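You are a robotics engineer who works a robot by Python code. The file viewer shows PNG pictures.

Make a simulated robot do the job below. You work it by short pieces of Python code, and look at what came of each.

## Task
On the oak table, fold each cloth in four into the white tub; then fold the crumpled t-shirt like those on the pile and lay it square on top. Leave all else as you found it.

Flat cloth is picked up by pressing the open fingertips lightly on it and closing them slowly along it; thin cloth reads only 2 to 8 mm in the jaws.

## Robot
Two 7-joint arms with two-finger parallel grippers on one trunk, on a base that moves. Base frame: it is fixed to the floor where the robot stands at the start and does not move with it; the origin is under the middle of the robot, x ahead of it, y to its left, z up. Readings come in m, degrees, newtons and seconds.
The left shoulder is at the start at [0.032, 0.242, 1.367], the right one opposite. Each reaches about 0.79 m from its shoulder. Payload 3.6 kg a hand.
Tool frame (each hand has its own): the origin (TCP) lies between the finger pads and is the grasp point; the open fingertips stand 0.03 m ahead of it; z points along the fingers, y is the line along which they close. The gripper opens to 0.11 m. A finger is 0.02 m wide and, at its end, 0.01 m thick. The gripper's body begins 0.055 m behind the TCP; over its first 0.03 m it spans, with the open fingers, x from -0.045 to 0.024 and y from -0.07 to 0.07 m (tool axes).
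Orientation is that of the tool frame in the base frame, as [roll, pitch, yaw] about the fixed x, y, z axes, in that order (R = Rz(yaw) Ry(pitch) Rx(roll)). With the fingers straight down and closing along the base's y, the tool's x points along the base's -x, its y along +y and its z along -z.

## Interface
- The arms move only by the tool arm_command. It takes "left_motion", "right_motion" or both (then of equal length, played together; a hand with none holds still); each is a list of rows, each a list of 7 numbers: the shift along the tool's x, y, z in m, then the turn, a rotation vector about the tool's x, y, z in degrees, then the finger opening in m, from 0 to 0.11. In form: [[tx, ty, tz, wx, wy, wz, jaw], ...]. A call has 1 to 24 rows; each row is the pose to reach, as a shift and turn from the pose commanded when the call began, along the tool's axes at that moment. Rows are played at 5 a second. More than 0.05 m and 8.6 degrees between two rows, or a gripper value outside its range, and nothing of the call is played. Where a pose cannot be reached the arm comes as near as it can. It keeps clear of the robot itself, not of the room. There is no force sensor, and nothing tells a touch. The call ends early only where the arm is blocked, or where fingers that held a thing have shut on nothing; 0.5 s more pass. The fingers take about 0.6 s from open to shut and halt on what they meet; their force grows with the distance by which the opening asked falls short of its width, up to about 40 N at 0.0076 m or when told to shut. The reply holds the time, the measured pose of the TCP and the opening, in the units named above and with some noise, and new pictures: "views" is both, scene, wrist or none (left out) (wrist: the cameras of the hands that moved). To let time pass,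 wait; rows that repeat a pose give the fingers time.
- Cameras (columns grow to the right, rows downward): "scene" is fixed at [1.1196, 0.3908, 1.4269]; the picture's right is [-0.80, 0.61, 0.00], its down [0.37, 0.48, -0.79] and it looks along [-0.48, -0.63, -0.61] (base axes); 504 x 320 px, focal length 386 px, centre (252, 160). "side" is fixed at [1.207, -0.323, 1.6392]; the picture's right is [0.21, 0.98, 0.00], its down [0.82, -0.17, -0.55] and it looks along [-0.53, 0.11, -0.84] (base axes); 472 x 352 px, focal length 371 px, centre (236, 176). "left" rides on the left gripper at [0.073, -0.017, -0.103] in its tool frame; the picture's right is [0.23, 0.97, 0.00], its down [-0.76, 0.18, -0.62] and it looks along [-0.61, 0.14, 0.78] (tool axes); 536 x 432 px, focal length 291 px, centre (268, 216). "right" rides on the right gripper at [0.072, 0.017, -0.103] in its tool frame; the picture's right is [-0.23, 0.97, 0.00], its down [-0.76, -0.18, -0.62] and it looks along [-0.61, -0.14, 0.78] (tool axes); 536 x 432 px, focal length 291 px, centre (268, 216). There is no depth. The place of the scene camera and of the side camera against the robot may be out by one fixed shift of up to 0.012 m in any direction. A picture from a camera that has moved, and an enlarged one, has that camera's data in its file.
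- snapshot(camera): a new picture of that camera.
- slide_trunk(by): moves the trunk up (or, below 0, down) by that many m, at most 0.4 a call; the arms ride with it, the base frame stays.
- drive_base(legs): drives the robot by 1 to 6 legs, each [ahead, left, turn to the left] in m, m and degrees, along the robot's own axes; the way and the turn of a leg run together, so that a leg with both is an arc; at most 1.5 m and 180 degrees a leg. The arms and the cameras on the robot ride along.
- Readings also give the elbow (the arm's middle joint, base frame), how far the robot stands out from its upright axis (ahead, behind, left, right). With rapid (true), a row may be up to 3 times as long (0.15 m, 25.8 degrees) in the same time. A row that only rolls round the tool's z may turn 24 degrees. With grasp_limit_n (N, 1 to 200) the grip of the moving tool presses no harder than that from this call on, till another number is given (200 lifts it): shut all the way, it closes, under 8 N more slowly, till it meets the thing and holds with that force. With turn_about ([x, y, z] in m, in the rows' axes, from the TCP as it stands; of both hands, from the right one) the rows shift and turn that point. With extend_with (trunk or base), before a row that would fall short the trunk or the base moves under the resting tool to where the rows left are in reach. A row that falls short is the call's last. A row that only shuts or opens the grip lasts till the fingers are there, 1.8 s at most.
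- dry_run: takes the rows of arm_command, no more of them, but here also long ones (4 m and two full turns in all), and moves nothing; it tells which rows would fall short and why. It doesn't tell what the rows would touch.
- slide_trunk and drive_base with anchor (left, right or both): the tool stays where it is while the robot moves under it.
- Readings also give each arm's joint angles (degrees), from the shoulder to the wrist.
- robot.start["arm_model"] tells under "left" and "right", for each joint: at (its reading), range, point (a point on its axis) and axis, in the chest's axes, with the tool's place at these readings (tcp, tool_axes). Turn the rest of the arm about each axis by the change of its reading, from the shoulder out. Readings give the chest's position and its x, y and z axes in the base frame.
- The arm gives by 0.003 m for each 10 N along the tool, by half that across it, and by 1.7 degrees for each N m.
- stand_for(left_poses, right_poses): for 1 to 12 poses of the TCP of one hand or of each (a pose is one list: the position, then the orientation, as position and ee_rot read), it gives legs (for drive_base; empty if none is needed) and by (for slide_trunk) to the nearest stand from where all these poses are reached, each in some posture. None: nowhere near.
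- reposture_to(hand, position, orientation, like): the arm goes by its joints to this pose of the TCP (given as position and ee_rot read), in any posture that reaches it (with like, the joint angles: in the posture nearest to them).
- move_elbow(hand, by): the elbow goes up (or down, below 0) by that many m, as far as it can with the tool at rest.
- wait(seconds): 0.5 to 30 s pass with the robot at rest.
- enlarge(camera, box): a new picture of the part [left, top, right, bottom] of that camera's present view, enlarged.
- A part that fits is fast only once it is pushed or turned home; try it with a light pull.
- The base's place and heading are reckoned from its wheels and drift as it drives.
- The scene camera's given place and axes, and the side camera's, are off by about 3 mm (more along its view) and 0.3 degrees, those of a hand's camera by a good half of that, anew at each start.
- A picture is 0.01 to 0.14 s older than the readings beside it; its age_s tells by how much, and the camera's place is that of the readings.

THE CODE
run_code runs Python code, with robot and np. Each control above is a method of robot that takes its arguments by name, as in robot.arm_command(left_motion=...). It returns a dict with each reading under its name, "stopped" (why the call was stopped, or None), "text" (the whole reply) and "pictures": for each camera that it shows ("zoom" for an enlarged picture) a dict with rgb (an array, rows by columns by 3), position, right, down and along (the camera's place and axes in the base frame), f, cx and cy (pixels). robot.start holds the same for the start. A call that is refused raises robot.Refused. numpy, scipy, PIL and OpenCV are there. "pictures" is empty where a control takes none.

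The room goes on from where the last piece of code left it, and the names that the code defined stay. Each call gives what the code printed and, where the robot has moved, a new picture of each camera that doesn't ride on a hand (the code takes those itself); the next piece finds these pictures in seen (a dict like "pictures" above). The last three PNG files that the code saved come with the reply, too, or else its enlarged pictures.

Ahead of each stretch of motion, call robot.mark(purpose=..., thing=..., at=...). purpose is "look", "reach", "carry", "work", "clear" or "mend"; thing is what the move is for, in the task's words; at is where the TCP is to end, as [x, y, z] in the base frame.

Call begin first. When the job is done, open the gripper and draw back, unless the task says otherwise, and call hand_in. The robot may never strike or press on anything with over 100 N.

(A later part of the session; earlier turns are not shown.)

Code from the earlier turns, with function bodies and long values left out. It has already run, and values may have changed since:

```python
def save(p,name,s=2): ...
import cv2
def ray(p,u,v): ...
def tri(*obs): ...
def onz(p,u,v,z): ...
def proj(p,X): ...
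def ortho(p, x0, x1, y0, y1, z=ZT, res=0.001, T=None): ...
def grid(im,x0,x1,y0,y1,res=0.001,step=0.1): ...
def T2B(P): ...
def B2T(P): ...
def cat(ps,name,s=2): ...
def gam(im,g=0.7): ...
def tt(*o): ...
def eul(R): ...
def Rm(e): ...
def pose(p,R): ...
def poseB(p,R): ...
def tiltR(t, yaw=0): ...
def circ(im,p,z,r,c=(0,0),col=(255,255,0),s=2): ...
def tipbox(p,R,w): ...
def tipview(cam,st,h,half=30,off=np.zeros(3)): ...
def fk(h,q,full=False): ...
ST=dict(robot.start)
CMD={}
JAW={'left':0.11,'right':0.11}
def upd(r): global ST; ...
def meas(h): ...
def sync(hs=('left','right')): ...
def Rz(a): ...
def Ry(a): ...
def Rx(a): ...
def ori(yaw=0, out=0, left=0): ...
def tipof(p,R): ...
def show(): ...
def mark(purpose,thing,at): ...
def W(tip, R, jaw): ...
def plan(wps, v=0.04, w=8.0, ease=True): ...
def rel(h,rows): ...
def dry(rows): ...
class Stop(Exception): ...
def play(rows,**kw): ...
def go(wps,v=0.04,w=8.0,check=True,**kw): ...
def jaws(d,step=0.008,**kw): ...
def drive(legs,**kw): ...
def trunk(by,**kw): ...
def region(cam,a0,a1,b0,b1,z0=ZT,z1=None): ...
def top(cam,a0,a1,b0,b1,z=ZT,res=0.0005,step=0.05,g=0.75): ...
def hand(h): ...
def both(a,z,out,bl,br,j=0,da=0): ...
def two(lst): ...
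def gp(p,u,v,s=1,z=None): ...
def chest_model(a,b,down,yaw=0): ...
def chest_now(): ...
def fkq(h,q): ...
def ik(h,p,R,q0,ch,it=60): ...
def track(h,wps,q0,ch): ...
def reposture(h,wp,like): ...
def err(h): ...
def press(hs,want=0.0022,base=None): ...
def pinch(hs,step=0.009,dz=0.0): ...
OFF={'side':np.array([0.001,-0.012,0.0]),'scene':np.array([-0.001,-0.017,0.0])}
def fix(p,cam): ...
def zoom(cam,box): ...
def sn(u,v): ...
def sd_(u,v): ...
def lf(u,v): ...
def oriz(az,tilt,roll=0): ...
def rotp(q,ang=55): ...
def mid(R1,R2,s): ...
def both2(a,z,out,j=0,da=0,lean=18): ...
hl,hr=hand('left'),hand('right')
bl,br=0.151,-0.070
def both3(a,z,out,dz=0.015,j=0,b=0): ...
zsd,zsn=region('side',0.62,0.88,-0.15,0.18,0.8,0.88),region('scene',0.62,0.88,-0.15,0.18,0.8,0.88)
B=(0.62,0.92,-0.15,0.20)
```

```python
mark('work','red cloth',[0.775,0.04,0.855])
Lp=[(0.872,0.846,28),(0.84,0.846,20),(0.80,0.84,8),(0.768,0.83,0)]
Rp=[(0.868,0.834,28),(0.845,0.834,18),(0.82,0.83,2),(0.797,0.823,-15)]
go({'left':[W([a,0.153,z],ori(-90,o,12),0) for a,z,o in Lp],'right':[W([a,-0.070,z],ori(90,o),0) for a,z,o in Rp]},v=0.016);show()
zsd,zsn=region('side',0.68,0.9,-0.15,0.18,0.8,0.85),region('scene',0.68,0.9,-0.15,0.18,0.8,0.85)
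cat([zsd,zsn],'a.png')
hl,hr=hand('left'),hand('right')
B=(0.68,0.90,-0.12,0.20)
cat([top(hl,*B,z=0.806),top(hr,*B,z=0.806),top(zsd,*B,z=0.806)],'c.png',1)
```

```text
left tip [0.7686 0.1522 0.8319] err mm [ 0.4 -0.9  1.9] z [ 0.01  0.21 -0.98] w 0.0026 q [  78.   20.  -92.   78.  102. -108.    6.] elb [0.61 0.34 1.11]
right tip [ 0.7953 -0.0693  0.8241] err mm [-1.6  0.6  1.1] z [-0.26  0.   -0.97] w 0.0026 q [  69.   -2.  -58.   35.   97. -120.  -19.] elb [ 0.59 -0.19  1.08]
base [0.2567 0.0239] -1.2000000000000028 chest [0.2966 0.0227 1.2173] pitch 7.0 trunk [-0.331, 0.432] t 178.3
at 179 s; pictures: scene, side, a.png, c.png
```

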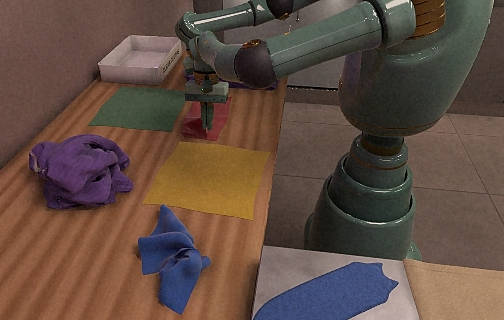

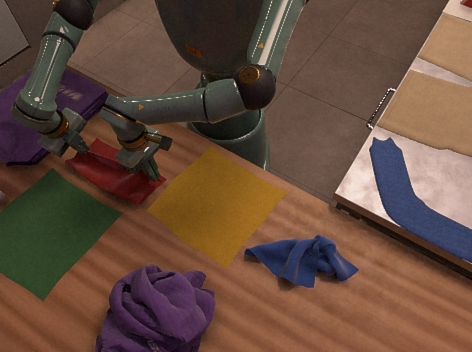

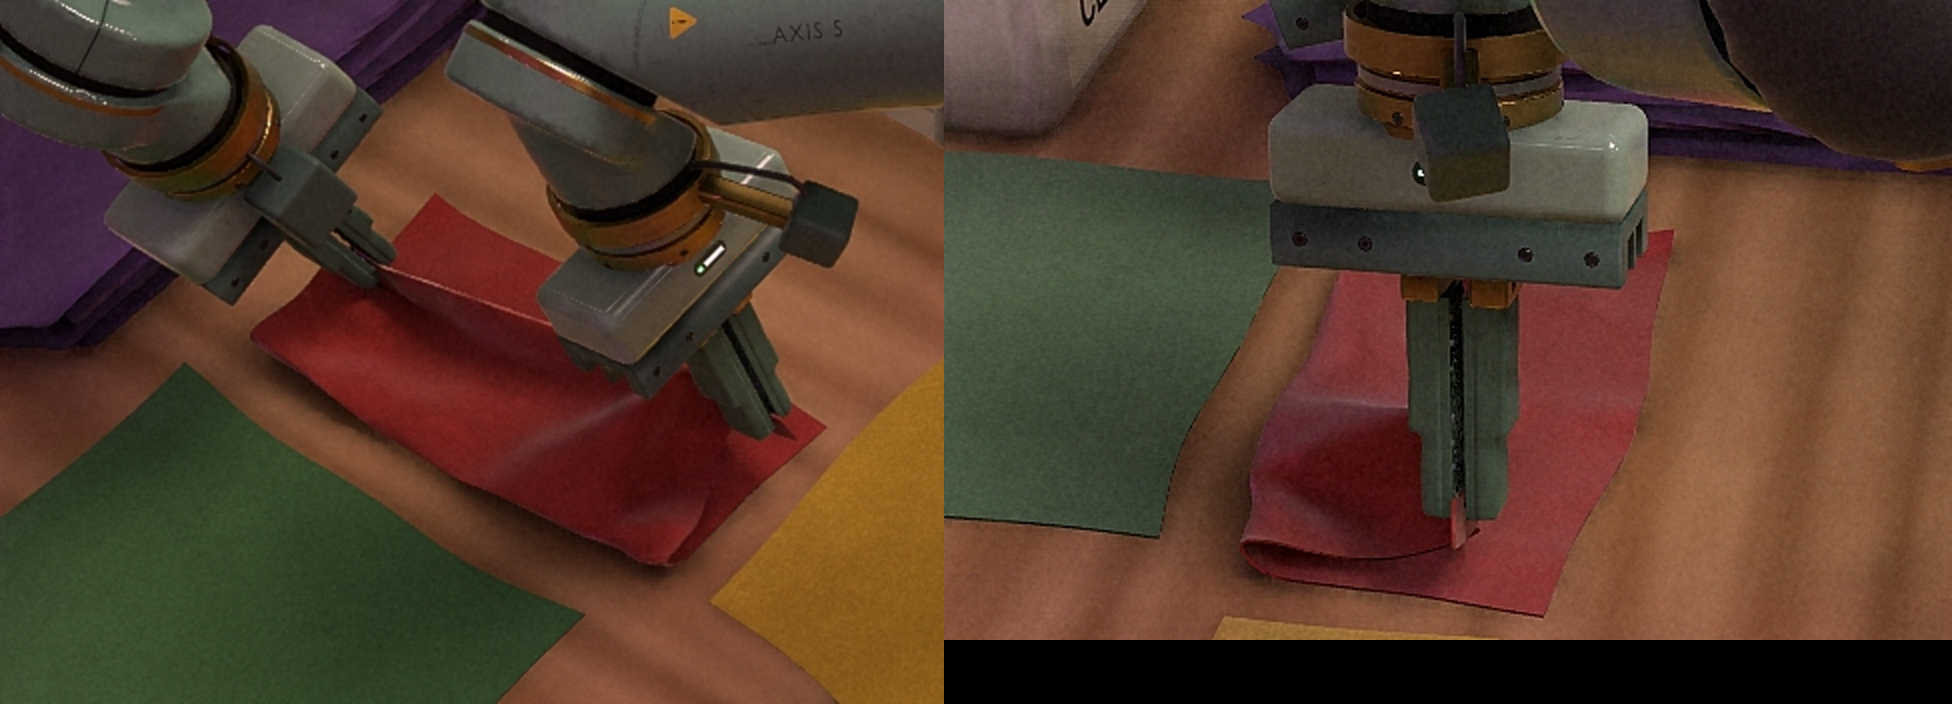

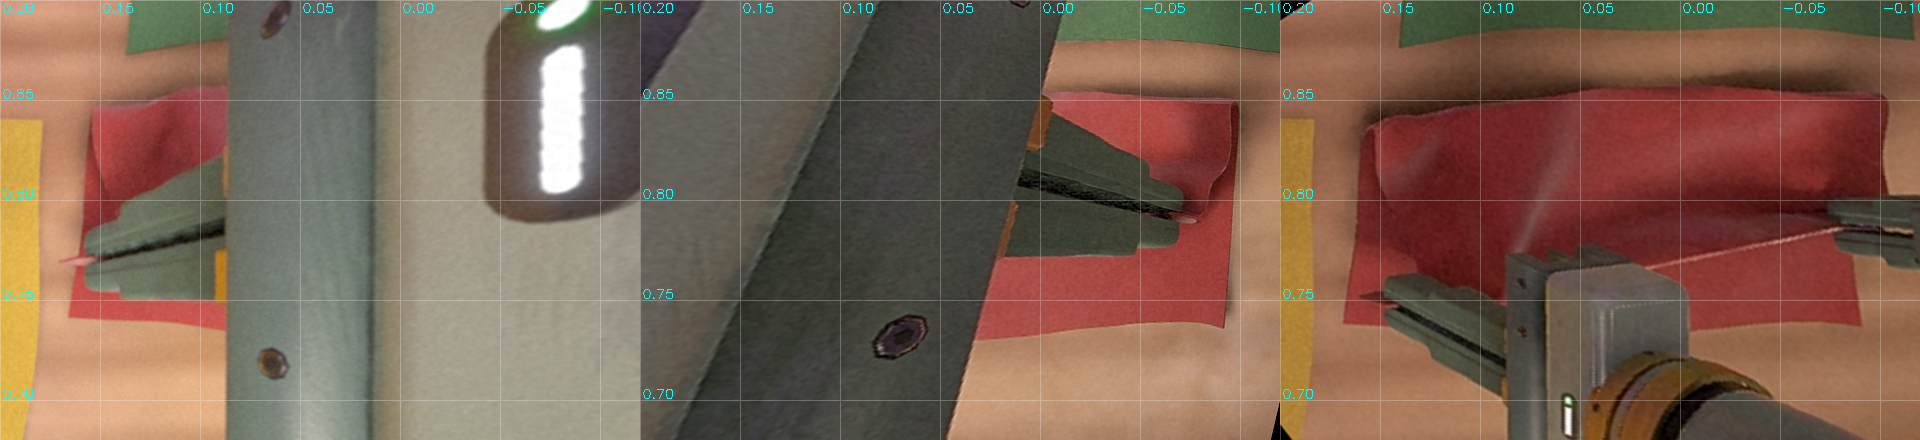

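```python
mark('clear','red cloth',[0.76,0.04,1.03])
go({'left':[W([0.765,0.153,0.83],ori(-90,-5,12),0.02),W([0.757,0.155,0.833],ori(-90,-8,12),0.05),W([0.745,0.16,0.91],ori(-90,0,5),0.05)],
    'right':[W([0.793,-0.07,0.825],ori(90,-17),0.02),W([0.783,-0.07,0.83],ori(90,-19),0.05),W([0.76,-0.09,0.91],ori(90,0),0.05)]},v=[0.003,0.004,0.025]);show()
zsd,zsn=region('side',0.68,0.87,-0.12,0.18,0.8,0.83),region('scene',0.68,0.87,-0.12,0.18,0.8,0.83)
cat([zsd,zsn],'a.png')
hl,hr=hand('left'),hand('right')
cat([hl,hr],'b.png',1.6)
cat([top(hl,*B,z=0.804),top(hr,*B,z=0.804),top(zsd,*B,z=0.804)],'c.png',1)
```

```text
left tip [0.7456 0.1601 0.9108] err mm [ 0.5 -0.1  0.8] z [ 0.    0.09 -1.  ] w 0.0498 q [  84.   30.  -88.   95.  113. -111.   12.] elb [0.6  0.39 1.15]
right tip [ 0.7592 -0.0905  0.9107] err mm [-0.7 -0.5  0.7] z [-0. -0. -1.] w 0.0498 q [  66.   20.  -60.   88.  108. -133.   14.] elb [ 0.57 -0.31  1.07]
base [0.2567 0.0239] -1.2000000000000028 chest [0.2972 0.023  1.2172] pitch 7.0 trunk [-0.331, 0.432] t 180.9
at 181 s; pictures: scene, side, a.png, b.png, c.png
```

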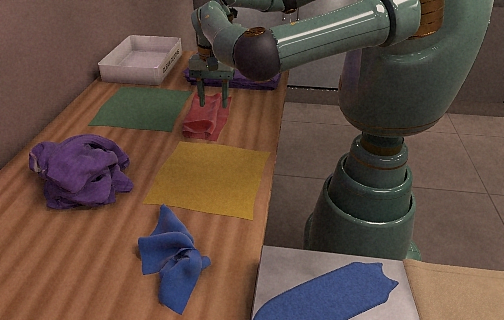

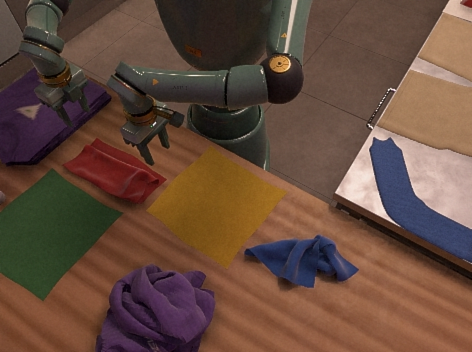

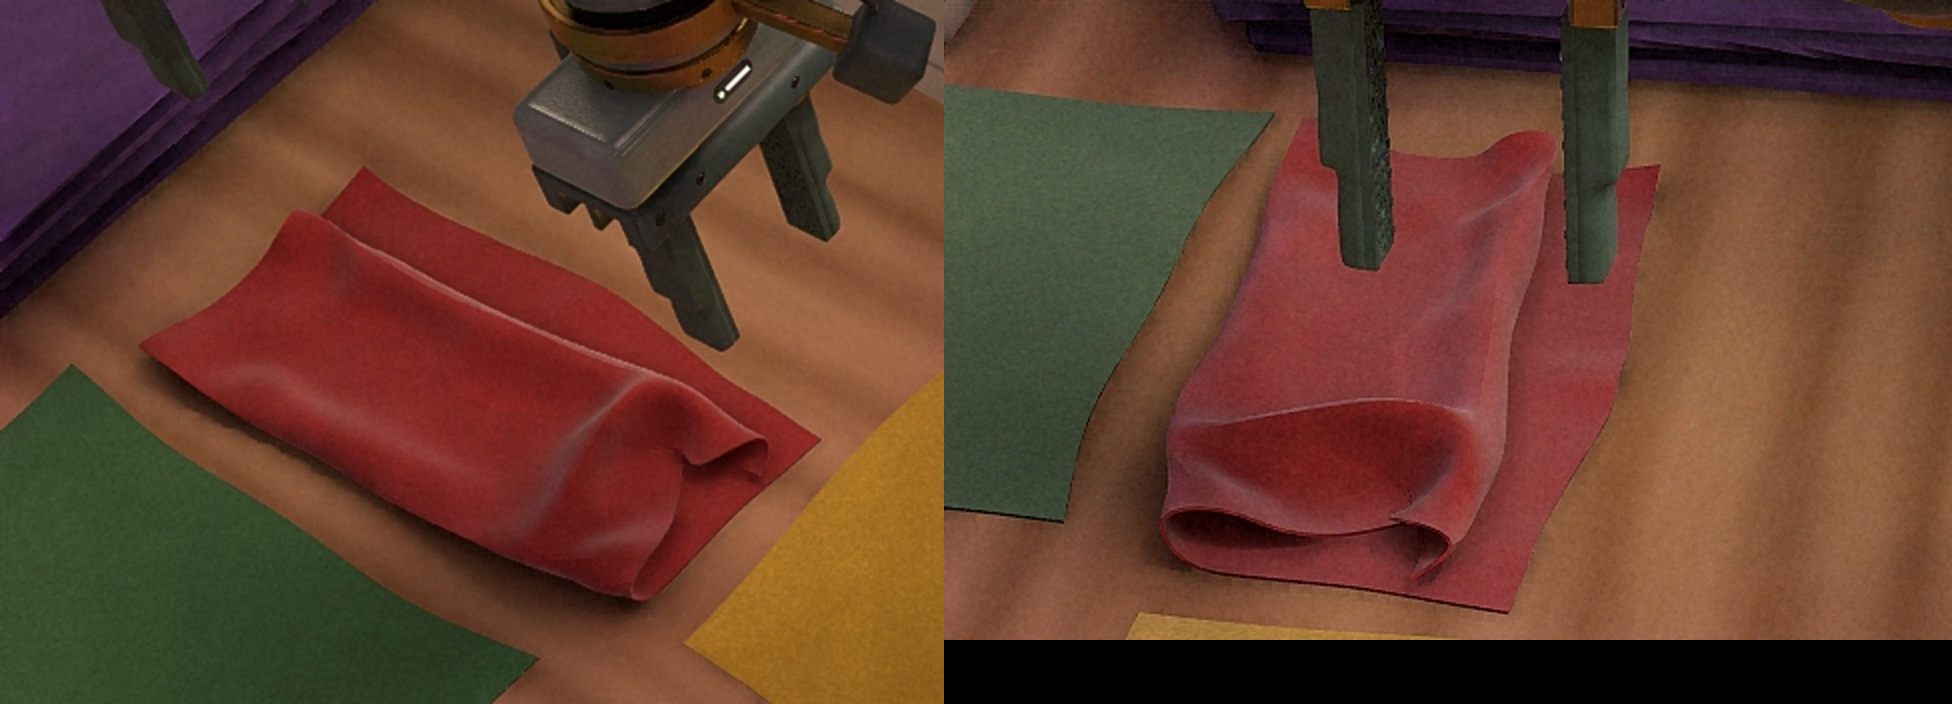

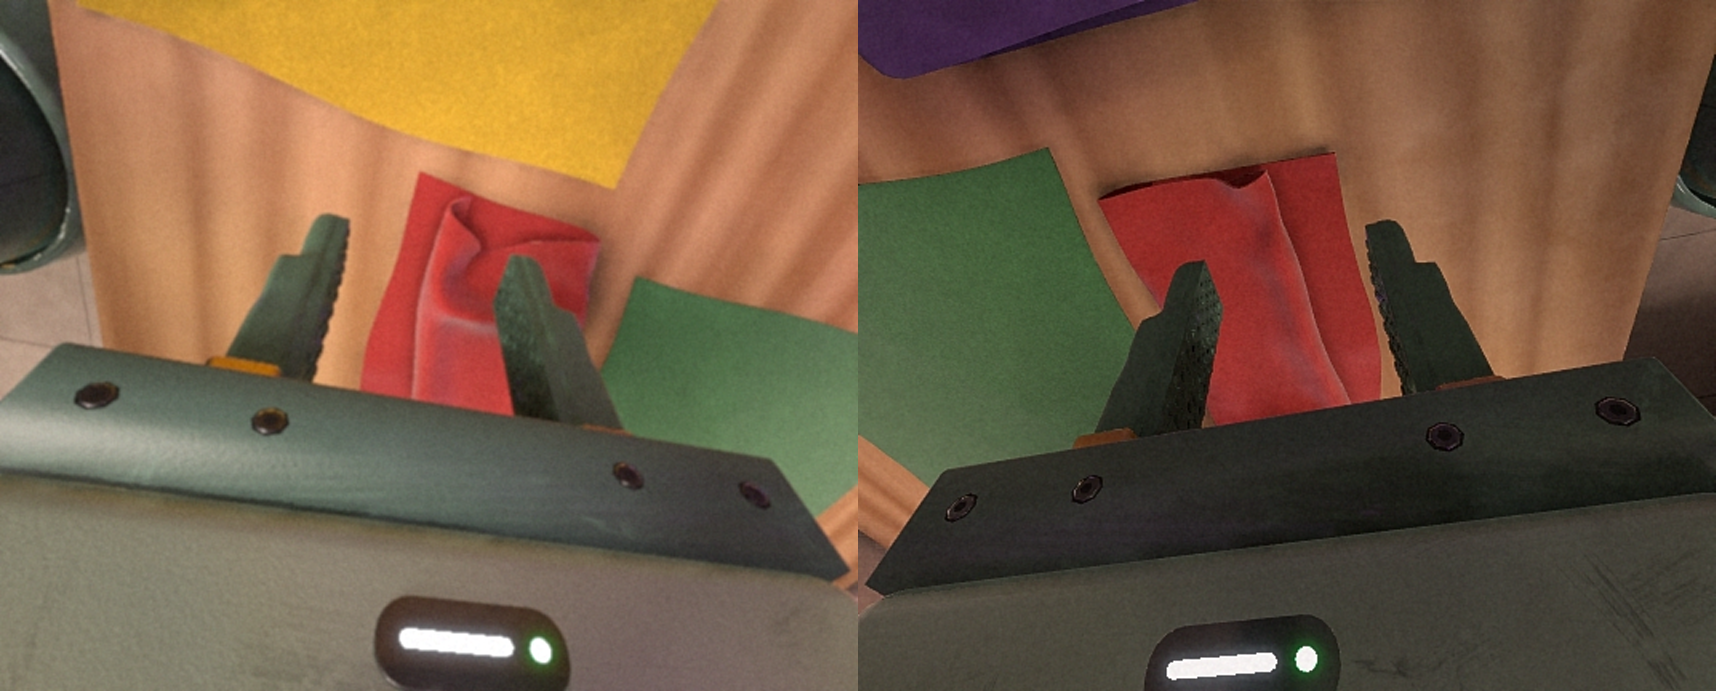

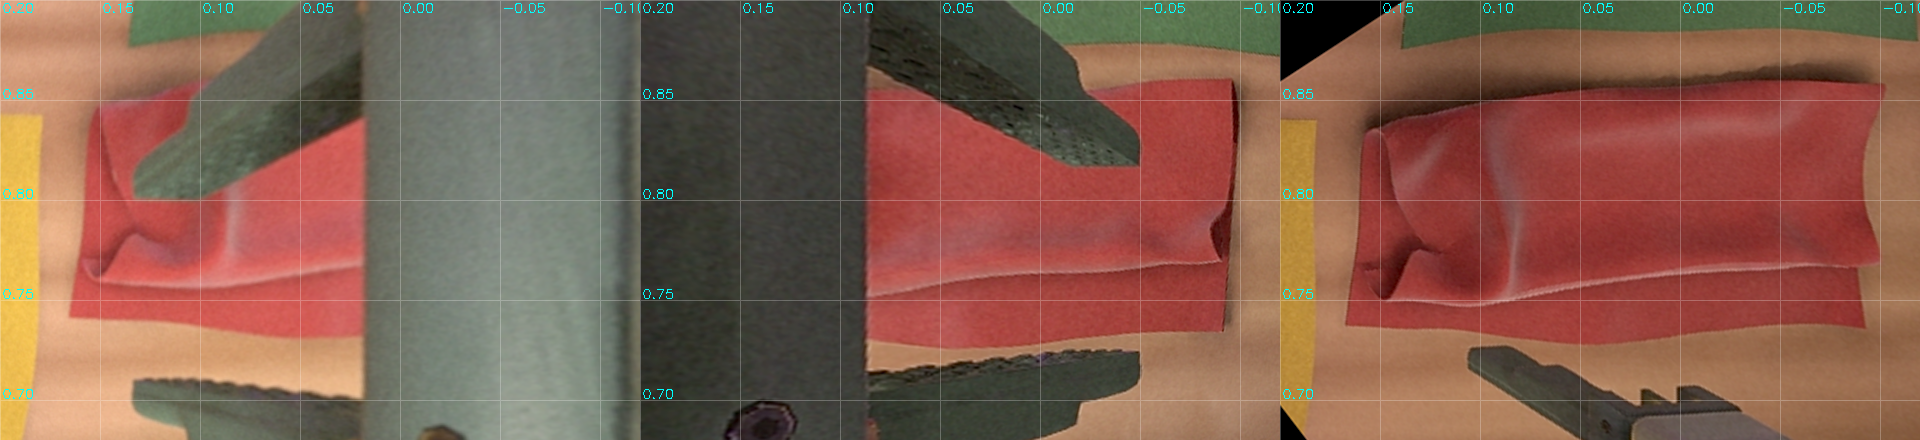

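```python
mark('reach','red cloth',[0.808,-0.08,0.90])
go({'left':[W([0.715,0.04,0.985],ori(-90,0,28),0.035)],'right':[W([0.64,-0.33,1.07],ori(30,15),0.05)]})
drive([[0.093,-0.092,0]]);show()
trunk(-0.10);show();print(ST['stands out'])
hl=hand('left')
a2,_=tipview('side',ST,'left');a1,_=tipview('scene',ST,'left')
cat([a1,a2],'a.png',0.9)
B=(0.68,0.92,-0.15,0.20)
cat([top(hl,*B,z=0.804),top('side',*B,z=0.804),cv2.resize(zoom('scene',[230,40,430,200])['rgb'],None,fx=1.3,fy=1.3)],'c.png',1)
```

```text
left tip [ 0.8057 -0.0546  0.9856] err mm [0. 0. 0.] z [ 0.    0.47 -0.88] w 0.0347 q [ 104.   -5. -106.   74.  143. -131.   35.] elb [0.72 0.11 1.24]
right tip [ 0.7293 -0.4242  1.0718] err mm [0. 0. 0.] z [ 0.26  0.   -0.97] w 0.0498 q [  72.   80.  -48.  131.  127. -118.   58.] elb [ 0.47 -0.62  1.2 ]
base [ 0.3436 -0.0719] -1.1000000000000014 chest [ 0.3869 -0.0716  1.217 ] pitch 7.0 trunk [-0.331, 0.433] t 184.9
left tip [ 0.8052 -0.0549  0.8863] err mm [0. 0. 0.] z [ 0.    0.48 -0.88] w 0.0347 q [ 119.   -7. -116.   83.  146. -115.   31.] elb [0.74 0.1  1.19]
right tip [ 0.7288 -0.4245  0.972 ] err mm [0. 0. 0.] z [ 0.26  0.   -0.97] w 0.0498 q [  70.   86.  -39.  138.  129. -115.   58.] elb [ 0.48 -0.63  1.11]
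base [ 0.3434 -0.0717] -1.1000000000000014 chest [ 0.4203 -0.0724  1.1178] pitch 12.5 trunk [-0.231, 0.533] t 186.7
[0.52, 0.3, 0.3, 0.62]
at 187 s; pictures: scene, side, a.png
```

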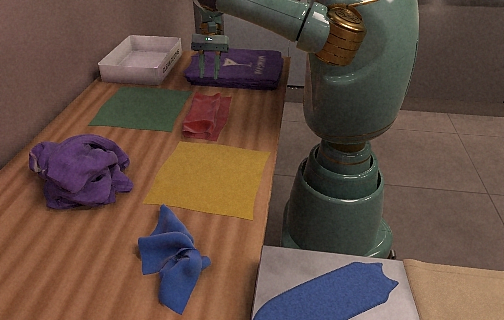

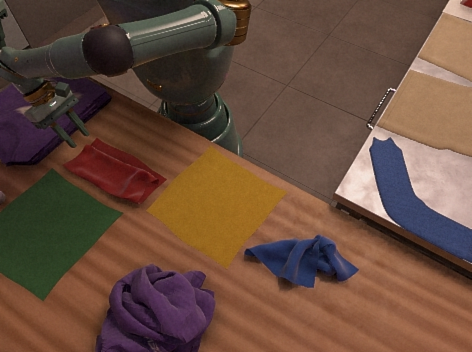

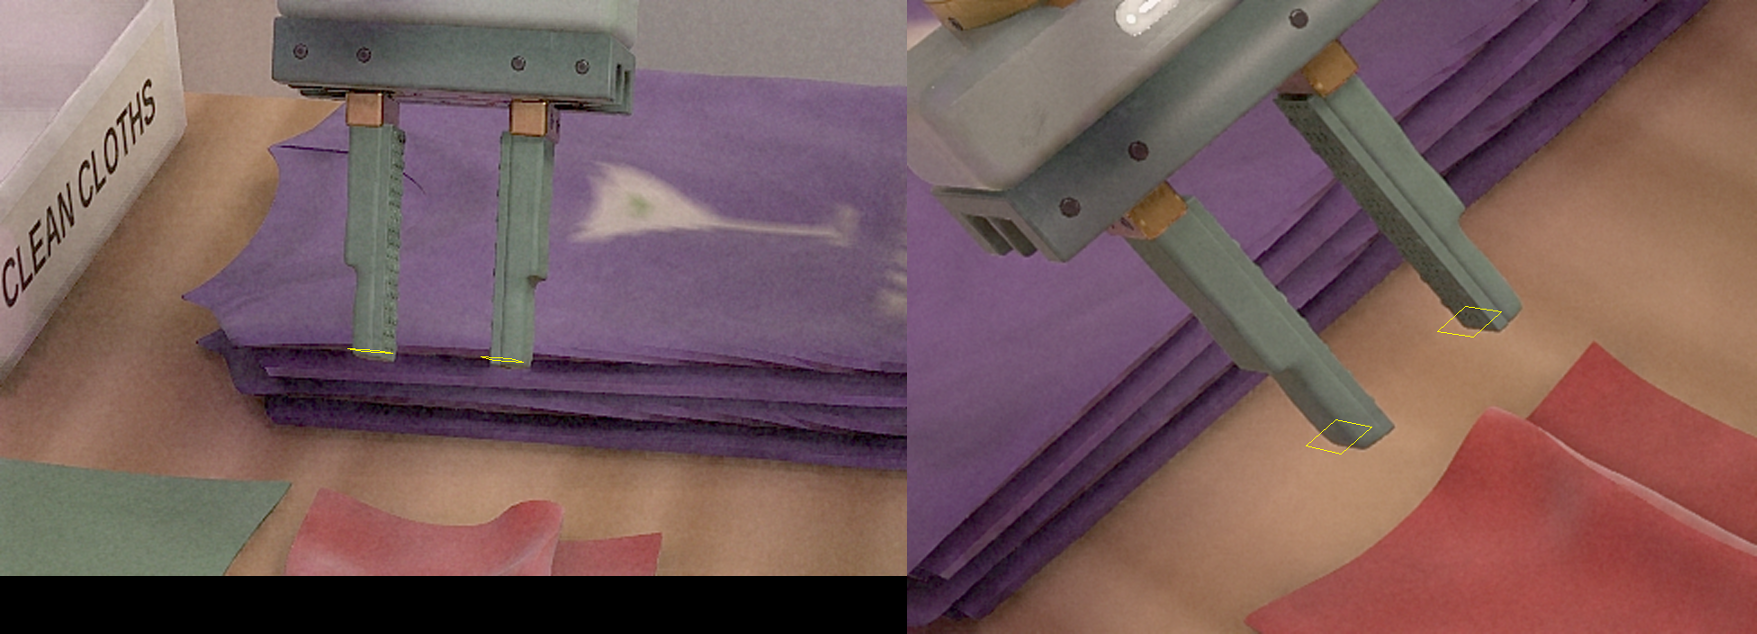

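View /workdir/runs/start0/c.png

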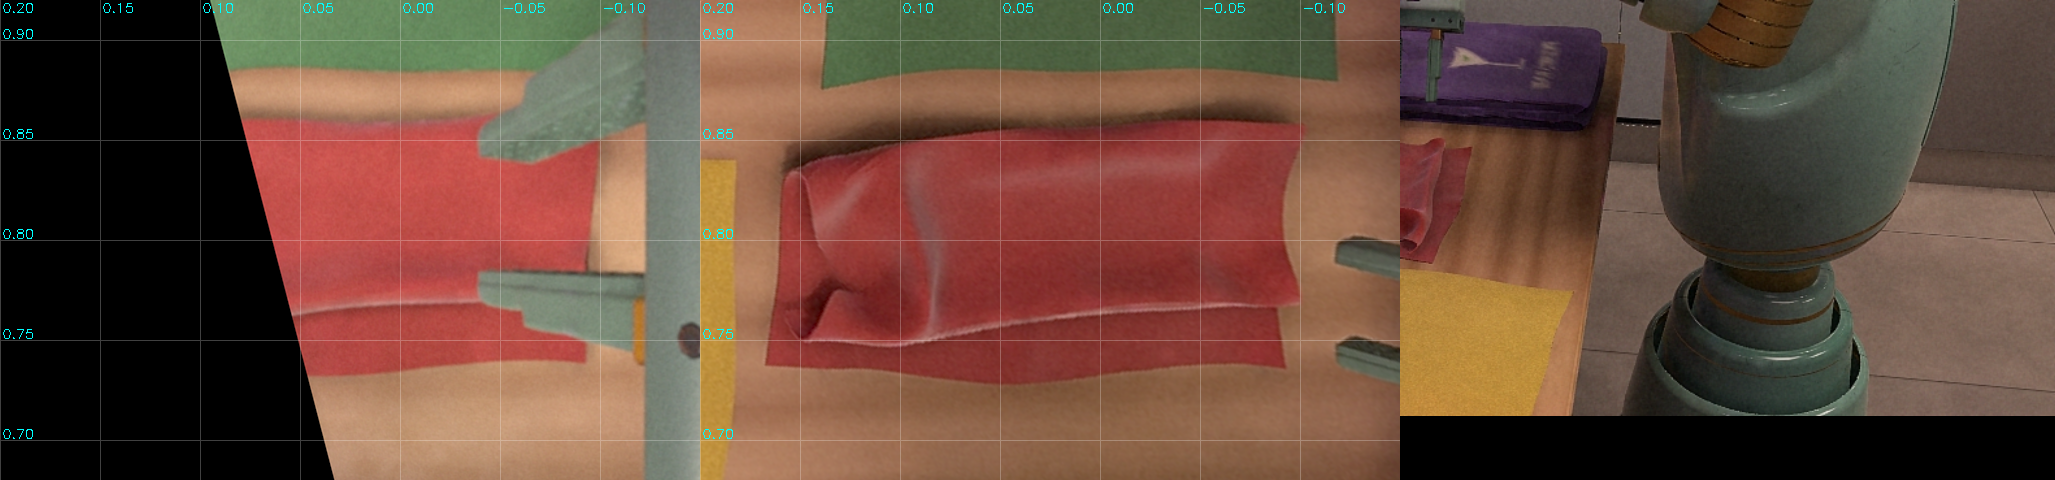

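```python
OFF['side']+=np.array([0.003,-0.003,0]);OFF['scene']+=np.array([0.003,-0.003,0])
mark('reach','red cloth',[0.812,-0.09,0.83])
R=ori(-90,0,32);P=np.array([0.812,-0.074])
go({'left':[W([*P,0.825],R,0.036),W([*P,0.801],R,0.036)]},v=[0.02,0.008])
press(['left'],0.0026)
mark('work','red cloth',[0.80,0.16,0.85])
pinch(['left'],step=0.009);show()
cat([zoom('left',[150,60,390,255]),region('side',0.7,0.88,-0.12,0.05,0.8,0.85)],'b.png',1.7)
```

```text
press {'left': (np.float64(0.801), np.float64(5.3))}
pinch {'left': 0.0} 194.4
left tip [ 0.8106 -0.0753  0.8065] err mm [-1.2 -1.3  5.5] z [-0.01  0.53 -0.85] w 0.0 q [ 103.  -13. -116.   68.  138. -121.   32.] elb [0.74 0.07 1.1 ]
right tip [ 0.7284 -0.4246  0.9717] err mm [-0.4 -0.1 -0.3] z [ 0.26  0.   -0.97] w 0.0498 q [  70.   86.  -39.  138.  129. -115.   58.] elb [ 0.48 -0.63  1.11]
base [ 0.3434 -0.0718] -1.1000000000000014 chest [ 0.4197 -0.0725  1.1177] pitch 12.4 trunk [-0.231, 0.533] t 194.4
at 194 s; pictures: scene, side, b.png
```

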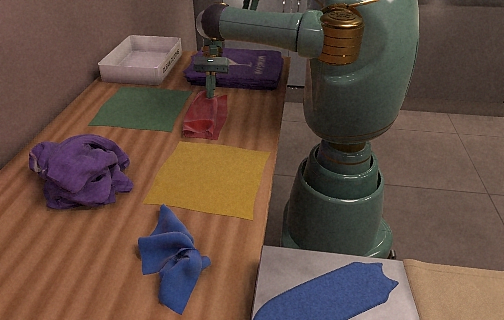

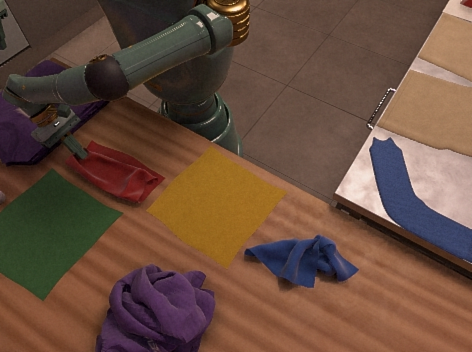

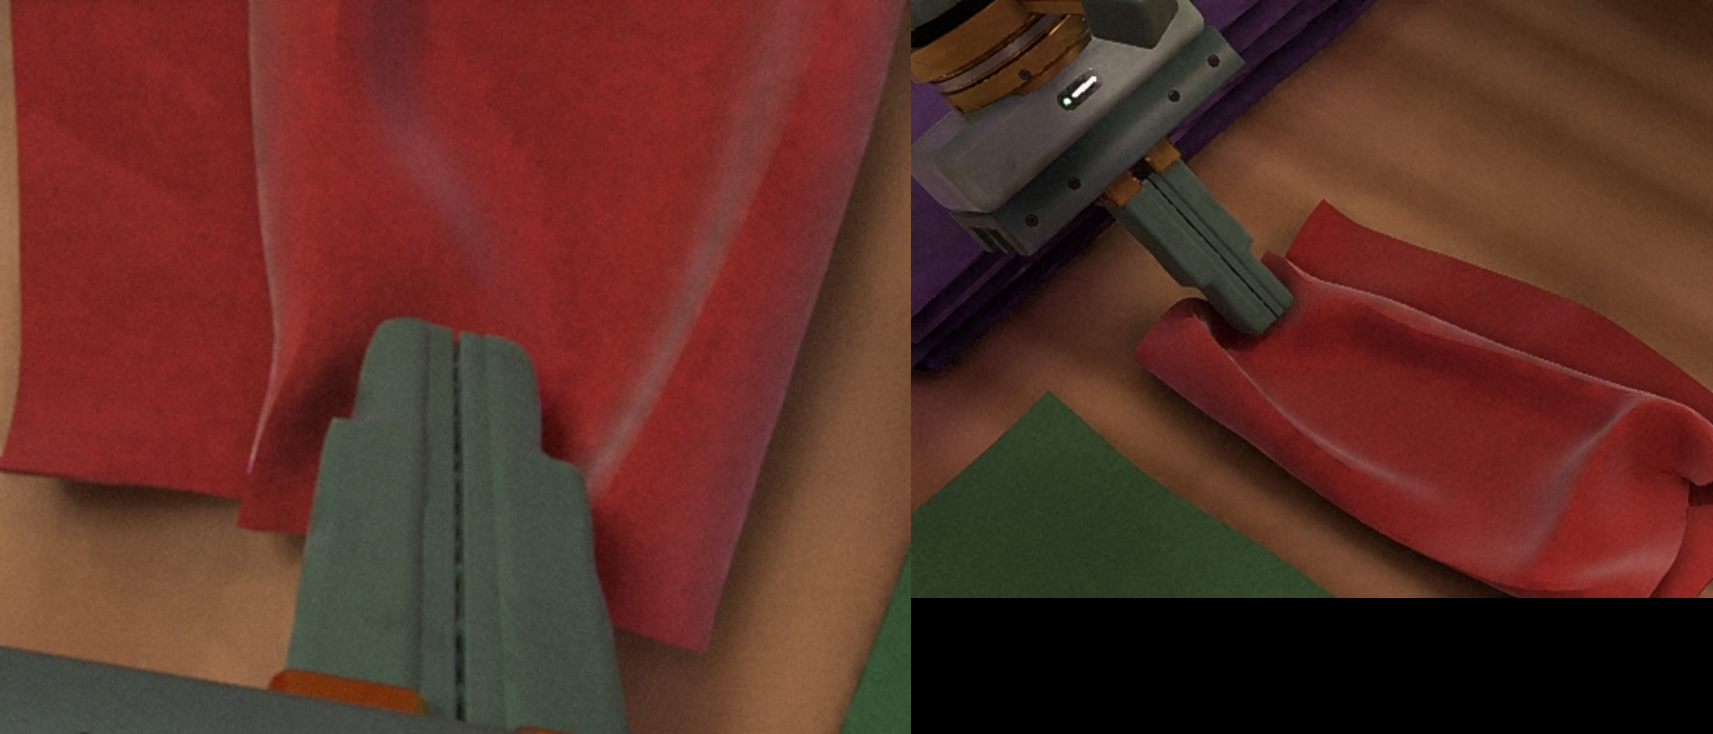

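```python
mark('mend','red cloth',[0.812,-0.085,0.83])
R=ori(-90,0,18);P=np.array([0.813,-0.076])
go({'left':[W([*P,0.822],ori(-90,0,27),0.02),W([*P,0.825],R,0.05),W([*P,0.8025],R,0.05)]},v=[0.012,0.002,0.008],w=4)
press(['left'],0.0022)
z0=zoom('left',[130,60,410,285])
def pinch(hs,step=0.006,wig=0.0012):
    # closes at a steady pace; the tiny sideways drift keeps the rows flowing
    n=int(np.ceil(max(JAW[h] for h in hs)/step))
    rows={h:[(CMD[h][0],CMD[h][1],JAW[h]*(1-s)) for s in np.arange(1,n+1)/n] for h in hs}
    play(rows);print('pinch',{h:ST[h+'_width'] for h in hs},ST['time'])
jaws({'left':0.025},step=0.0085);print(ST['left_width'],ST['time'])
cat([z0,zoom('left',[130,60,410,285])],'b.png',1.7)
```

```text
press {'left': (np.float64(0.8025), np.float64(2.3))}
0.0241 198.2
at 198 s; pictures: scene, side, b.png
```

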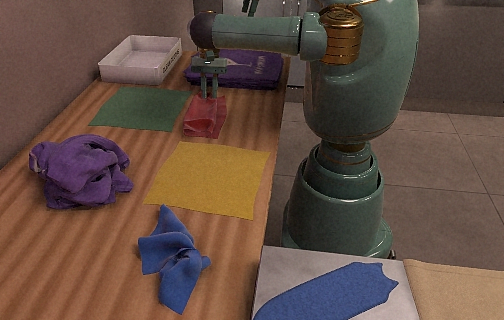

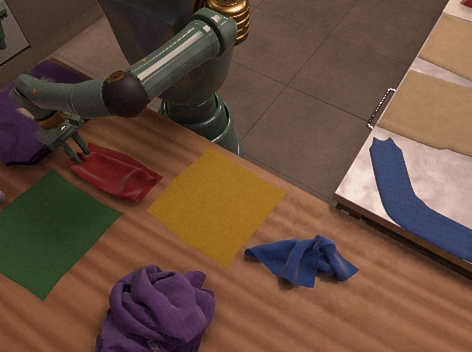

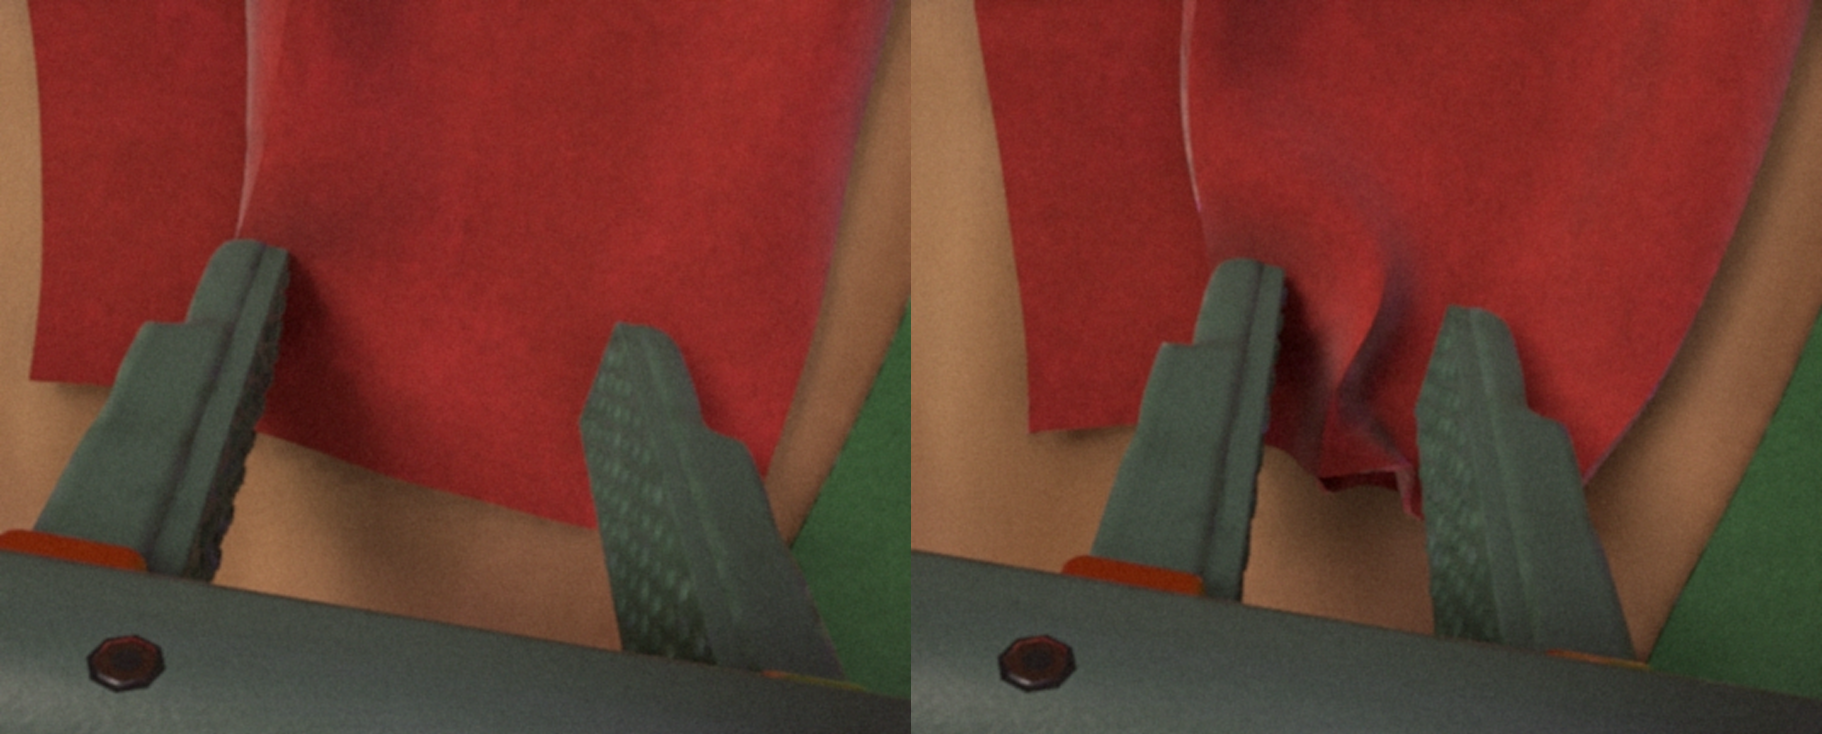

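```python
mark('work','red cloth',[0.80,0.16,0.85])
jaws({'left':0.0},step=0.0085);print(ST['left_width'],ST['time'])
assert ST['left_width']>0.002
A=0.812
path=[(-0.066,0.84,12),(-0.03,0.876,0),(0.025,0.89,-18)]
go({'left':[W([A,b,z],ori(-90,0,l),0) for b,z,l in path]},v=0.016,w=7);show()
cat([region('side',0.7,0.9,-0.08,0.2,0.8,0.9),region('scene',0.7,0.9,-0.08,0.2,0.8,0.9)],'a.png')
cat([hand('left')],'b.png',1.6)
```

```text
0.0079 204.2
left tip [0.8119 0.0252 0.8893] err mm [-0.   0.3 -0.7] z [-0.   -0.31 -0.95] w 0.003 q [ 97.  44. -86. 114. 118. -89.   7.] elb [0.69 0.36 1.09]
right tip [ 0.7297 -0.4245  0.9711] err mm [ 1.   0.  -0.9] z [ 0.26  0.   -0.97] w 0.0498 q [  70.   86.  -39.  138.  129. -115.   58.] elb [ 0.48 -0.63  1.11]
base [ 0.3434 -0.0718] -1.1000000000000014 chest [ 0.4216 -0.0725  1.1174] pitch 12.5 trunk [-0.231, 0.533] t 207.1
at 208 s; pictures: scene, side, a.png, b.png
```

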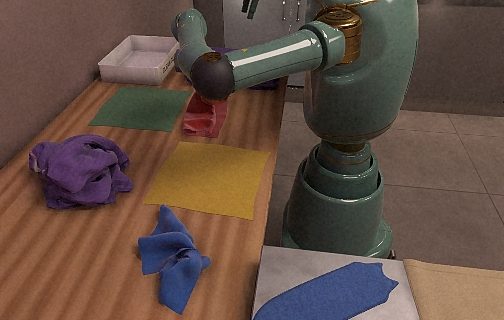

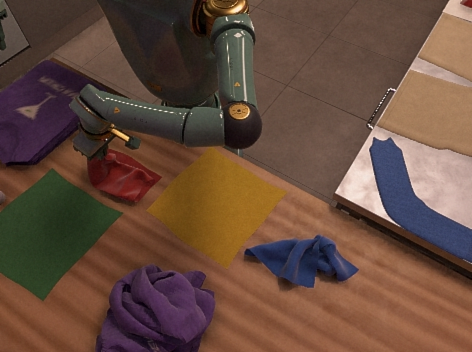

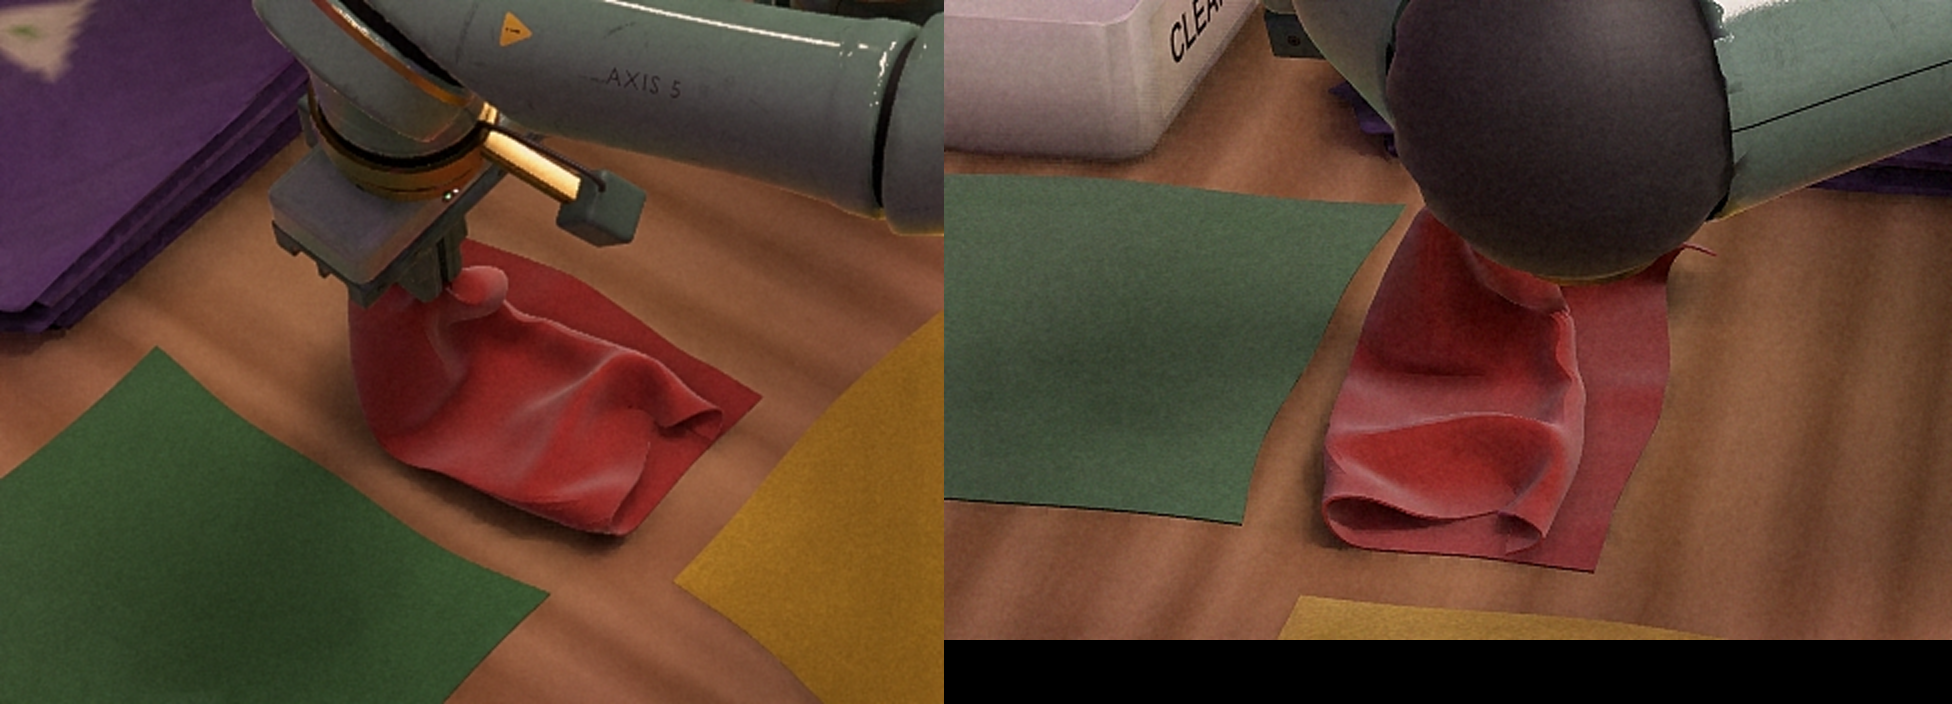

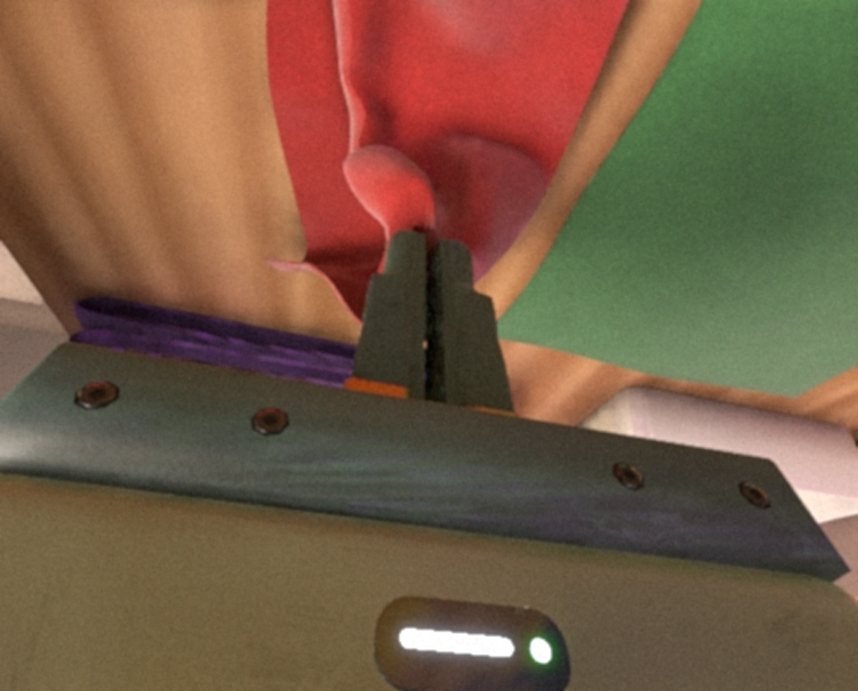

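```python
hr=hand('right')
cat([hr,zoom('left',[130,60,370,255])],'b.png',1.7)
cat([zoom('side',[78,135,148,200])],'a.png',2)
```

```text
at 208 s; pictures: b.png, a.png
```

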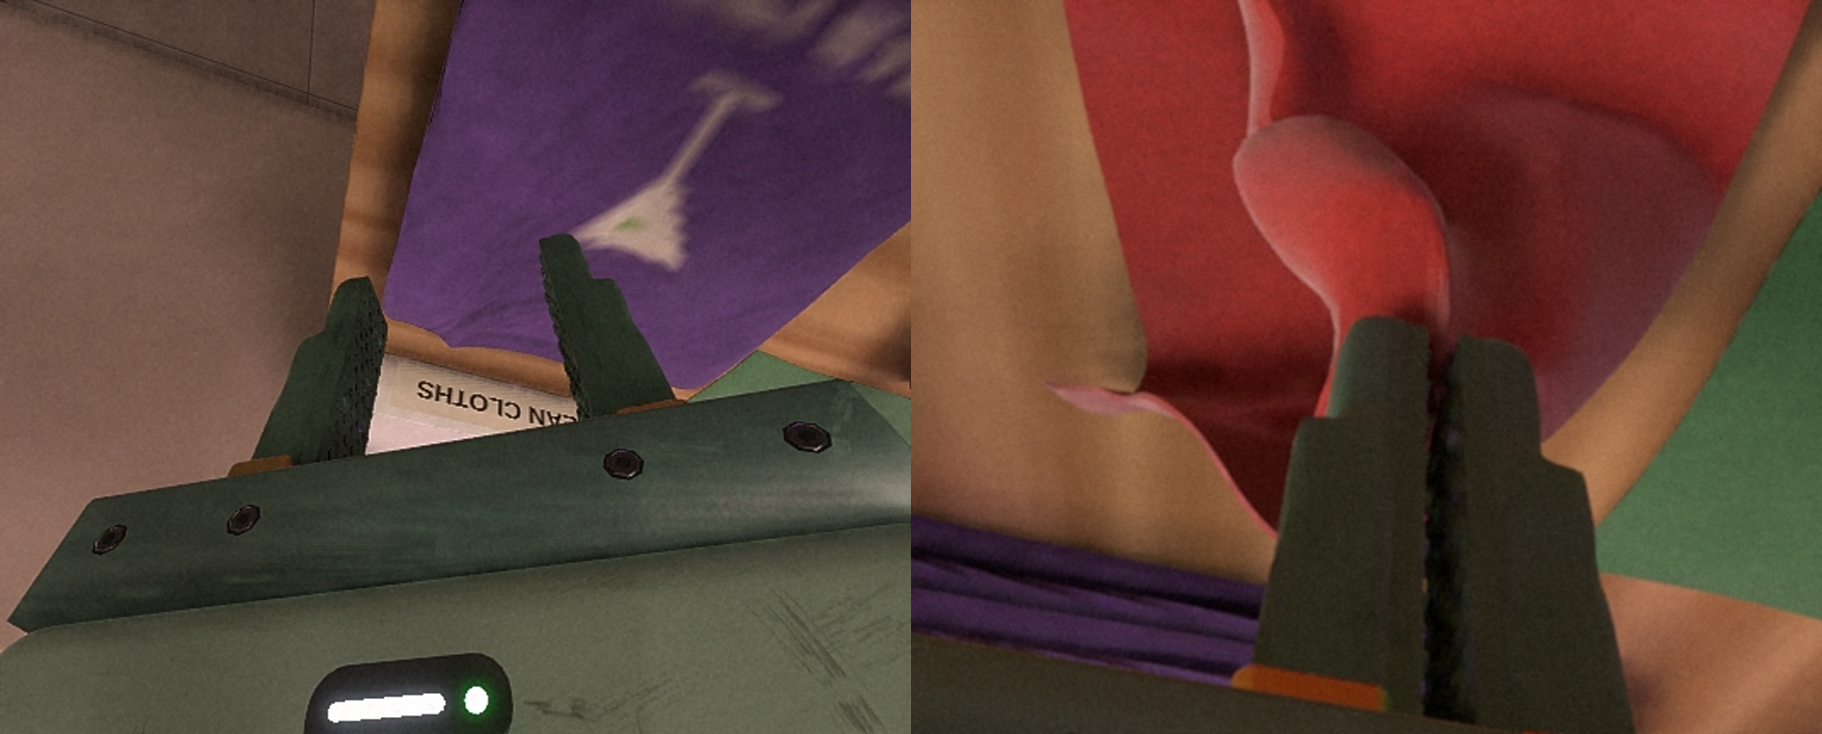

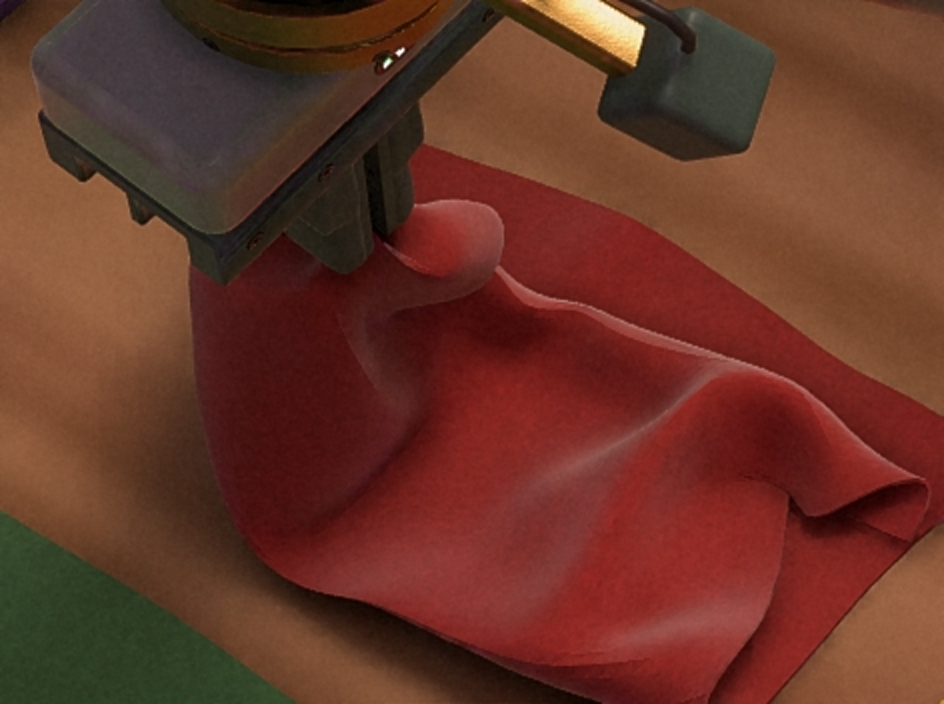

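```python
path=[(0.808,0.075,0.882,-35),(0.803,0.118,0.862,-50),(0.80,0.142,0.845,-58)]
go({'left':[W([a,b,z],ori(-90,0,l),0) for a,b,z,l in path]},v=0.016,w=7);show()
cat([region('side',0.7,0.9,-0.05,0.2,0.8,0.86),region('scene',0.7,0.9,-0.05,0.2,0.8,0.86)],'a.png')
cat([hand('left')],'b.png',1.6)
```

```text
left tip [0.8002 0.1425 0.8439] err mm [ 0.2  0.5 -1.1] z [-0.   -0.85 -0.53] w 0.003 q [ 61.  72. -68. 103. 152. -65. -67.] elb [0.55 0.45 1.04]
right tip [ 0.7296 -0.4242  0.9712] err mm [ 0.9  0.2 -0.8] z [ 0.26  0.   -0.97] w 0.0498 q [  70.   86.  -39.  138.  129. -115.   58.] elb [ 0.48 -0.63  1.11]
base [ 0.3434 -0.0718] -1.1000000000000014 chest [ 0.4215 -0.0723  1.1174] pitch 12.5 trunk [-0.231, 0.533] t 210.3
at 210 s; pictures: scene, side, a.png, b.png
```

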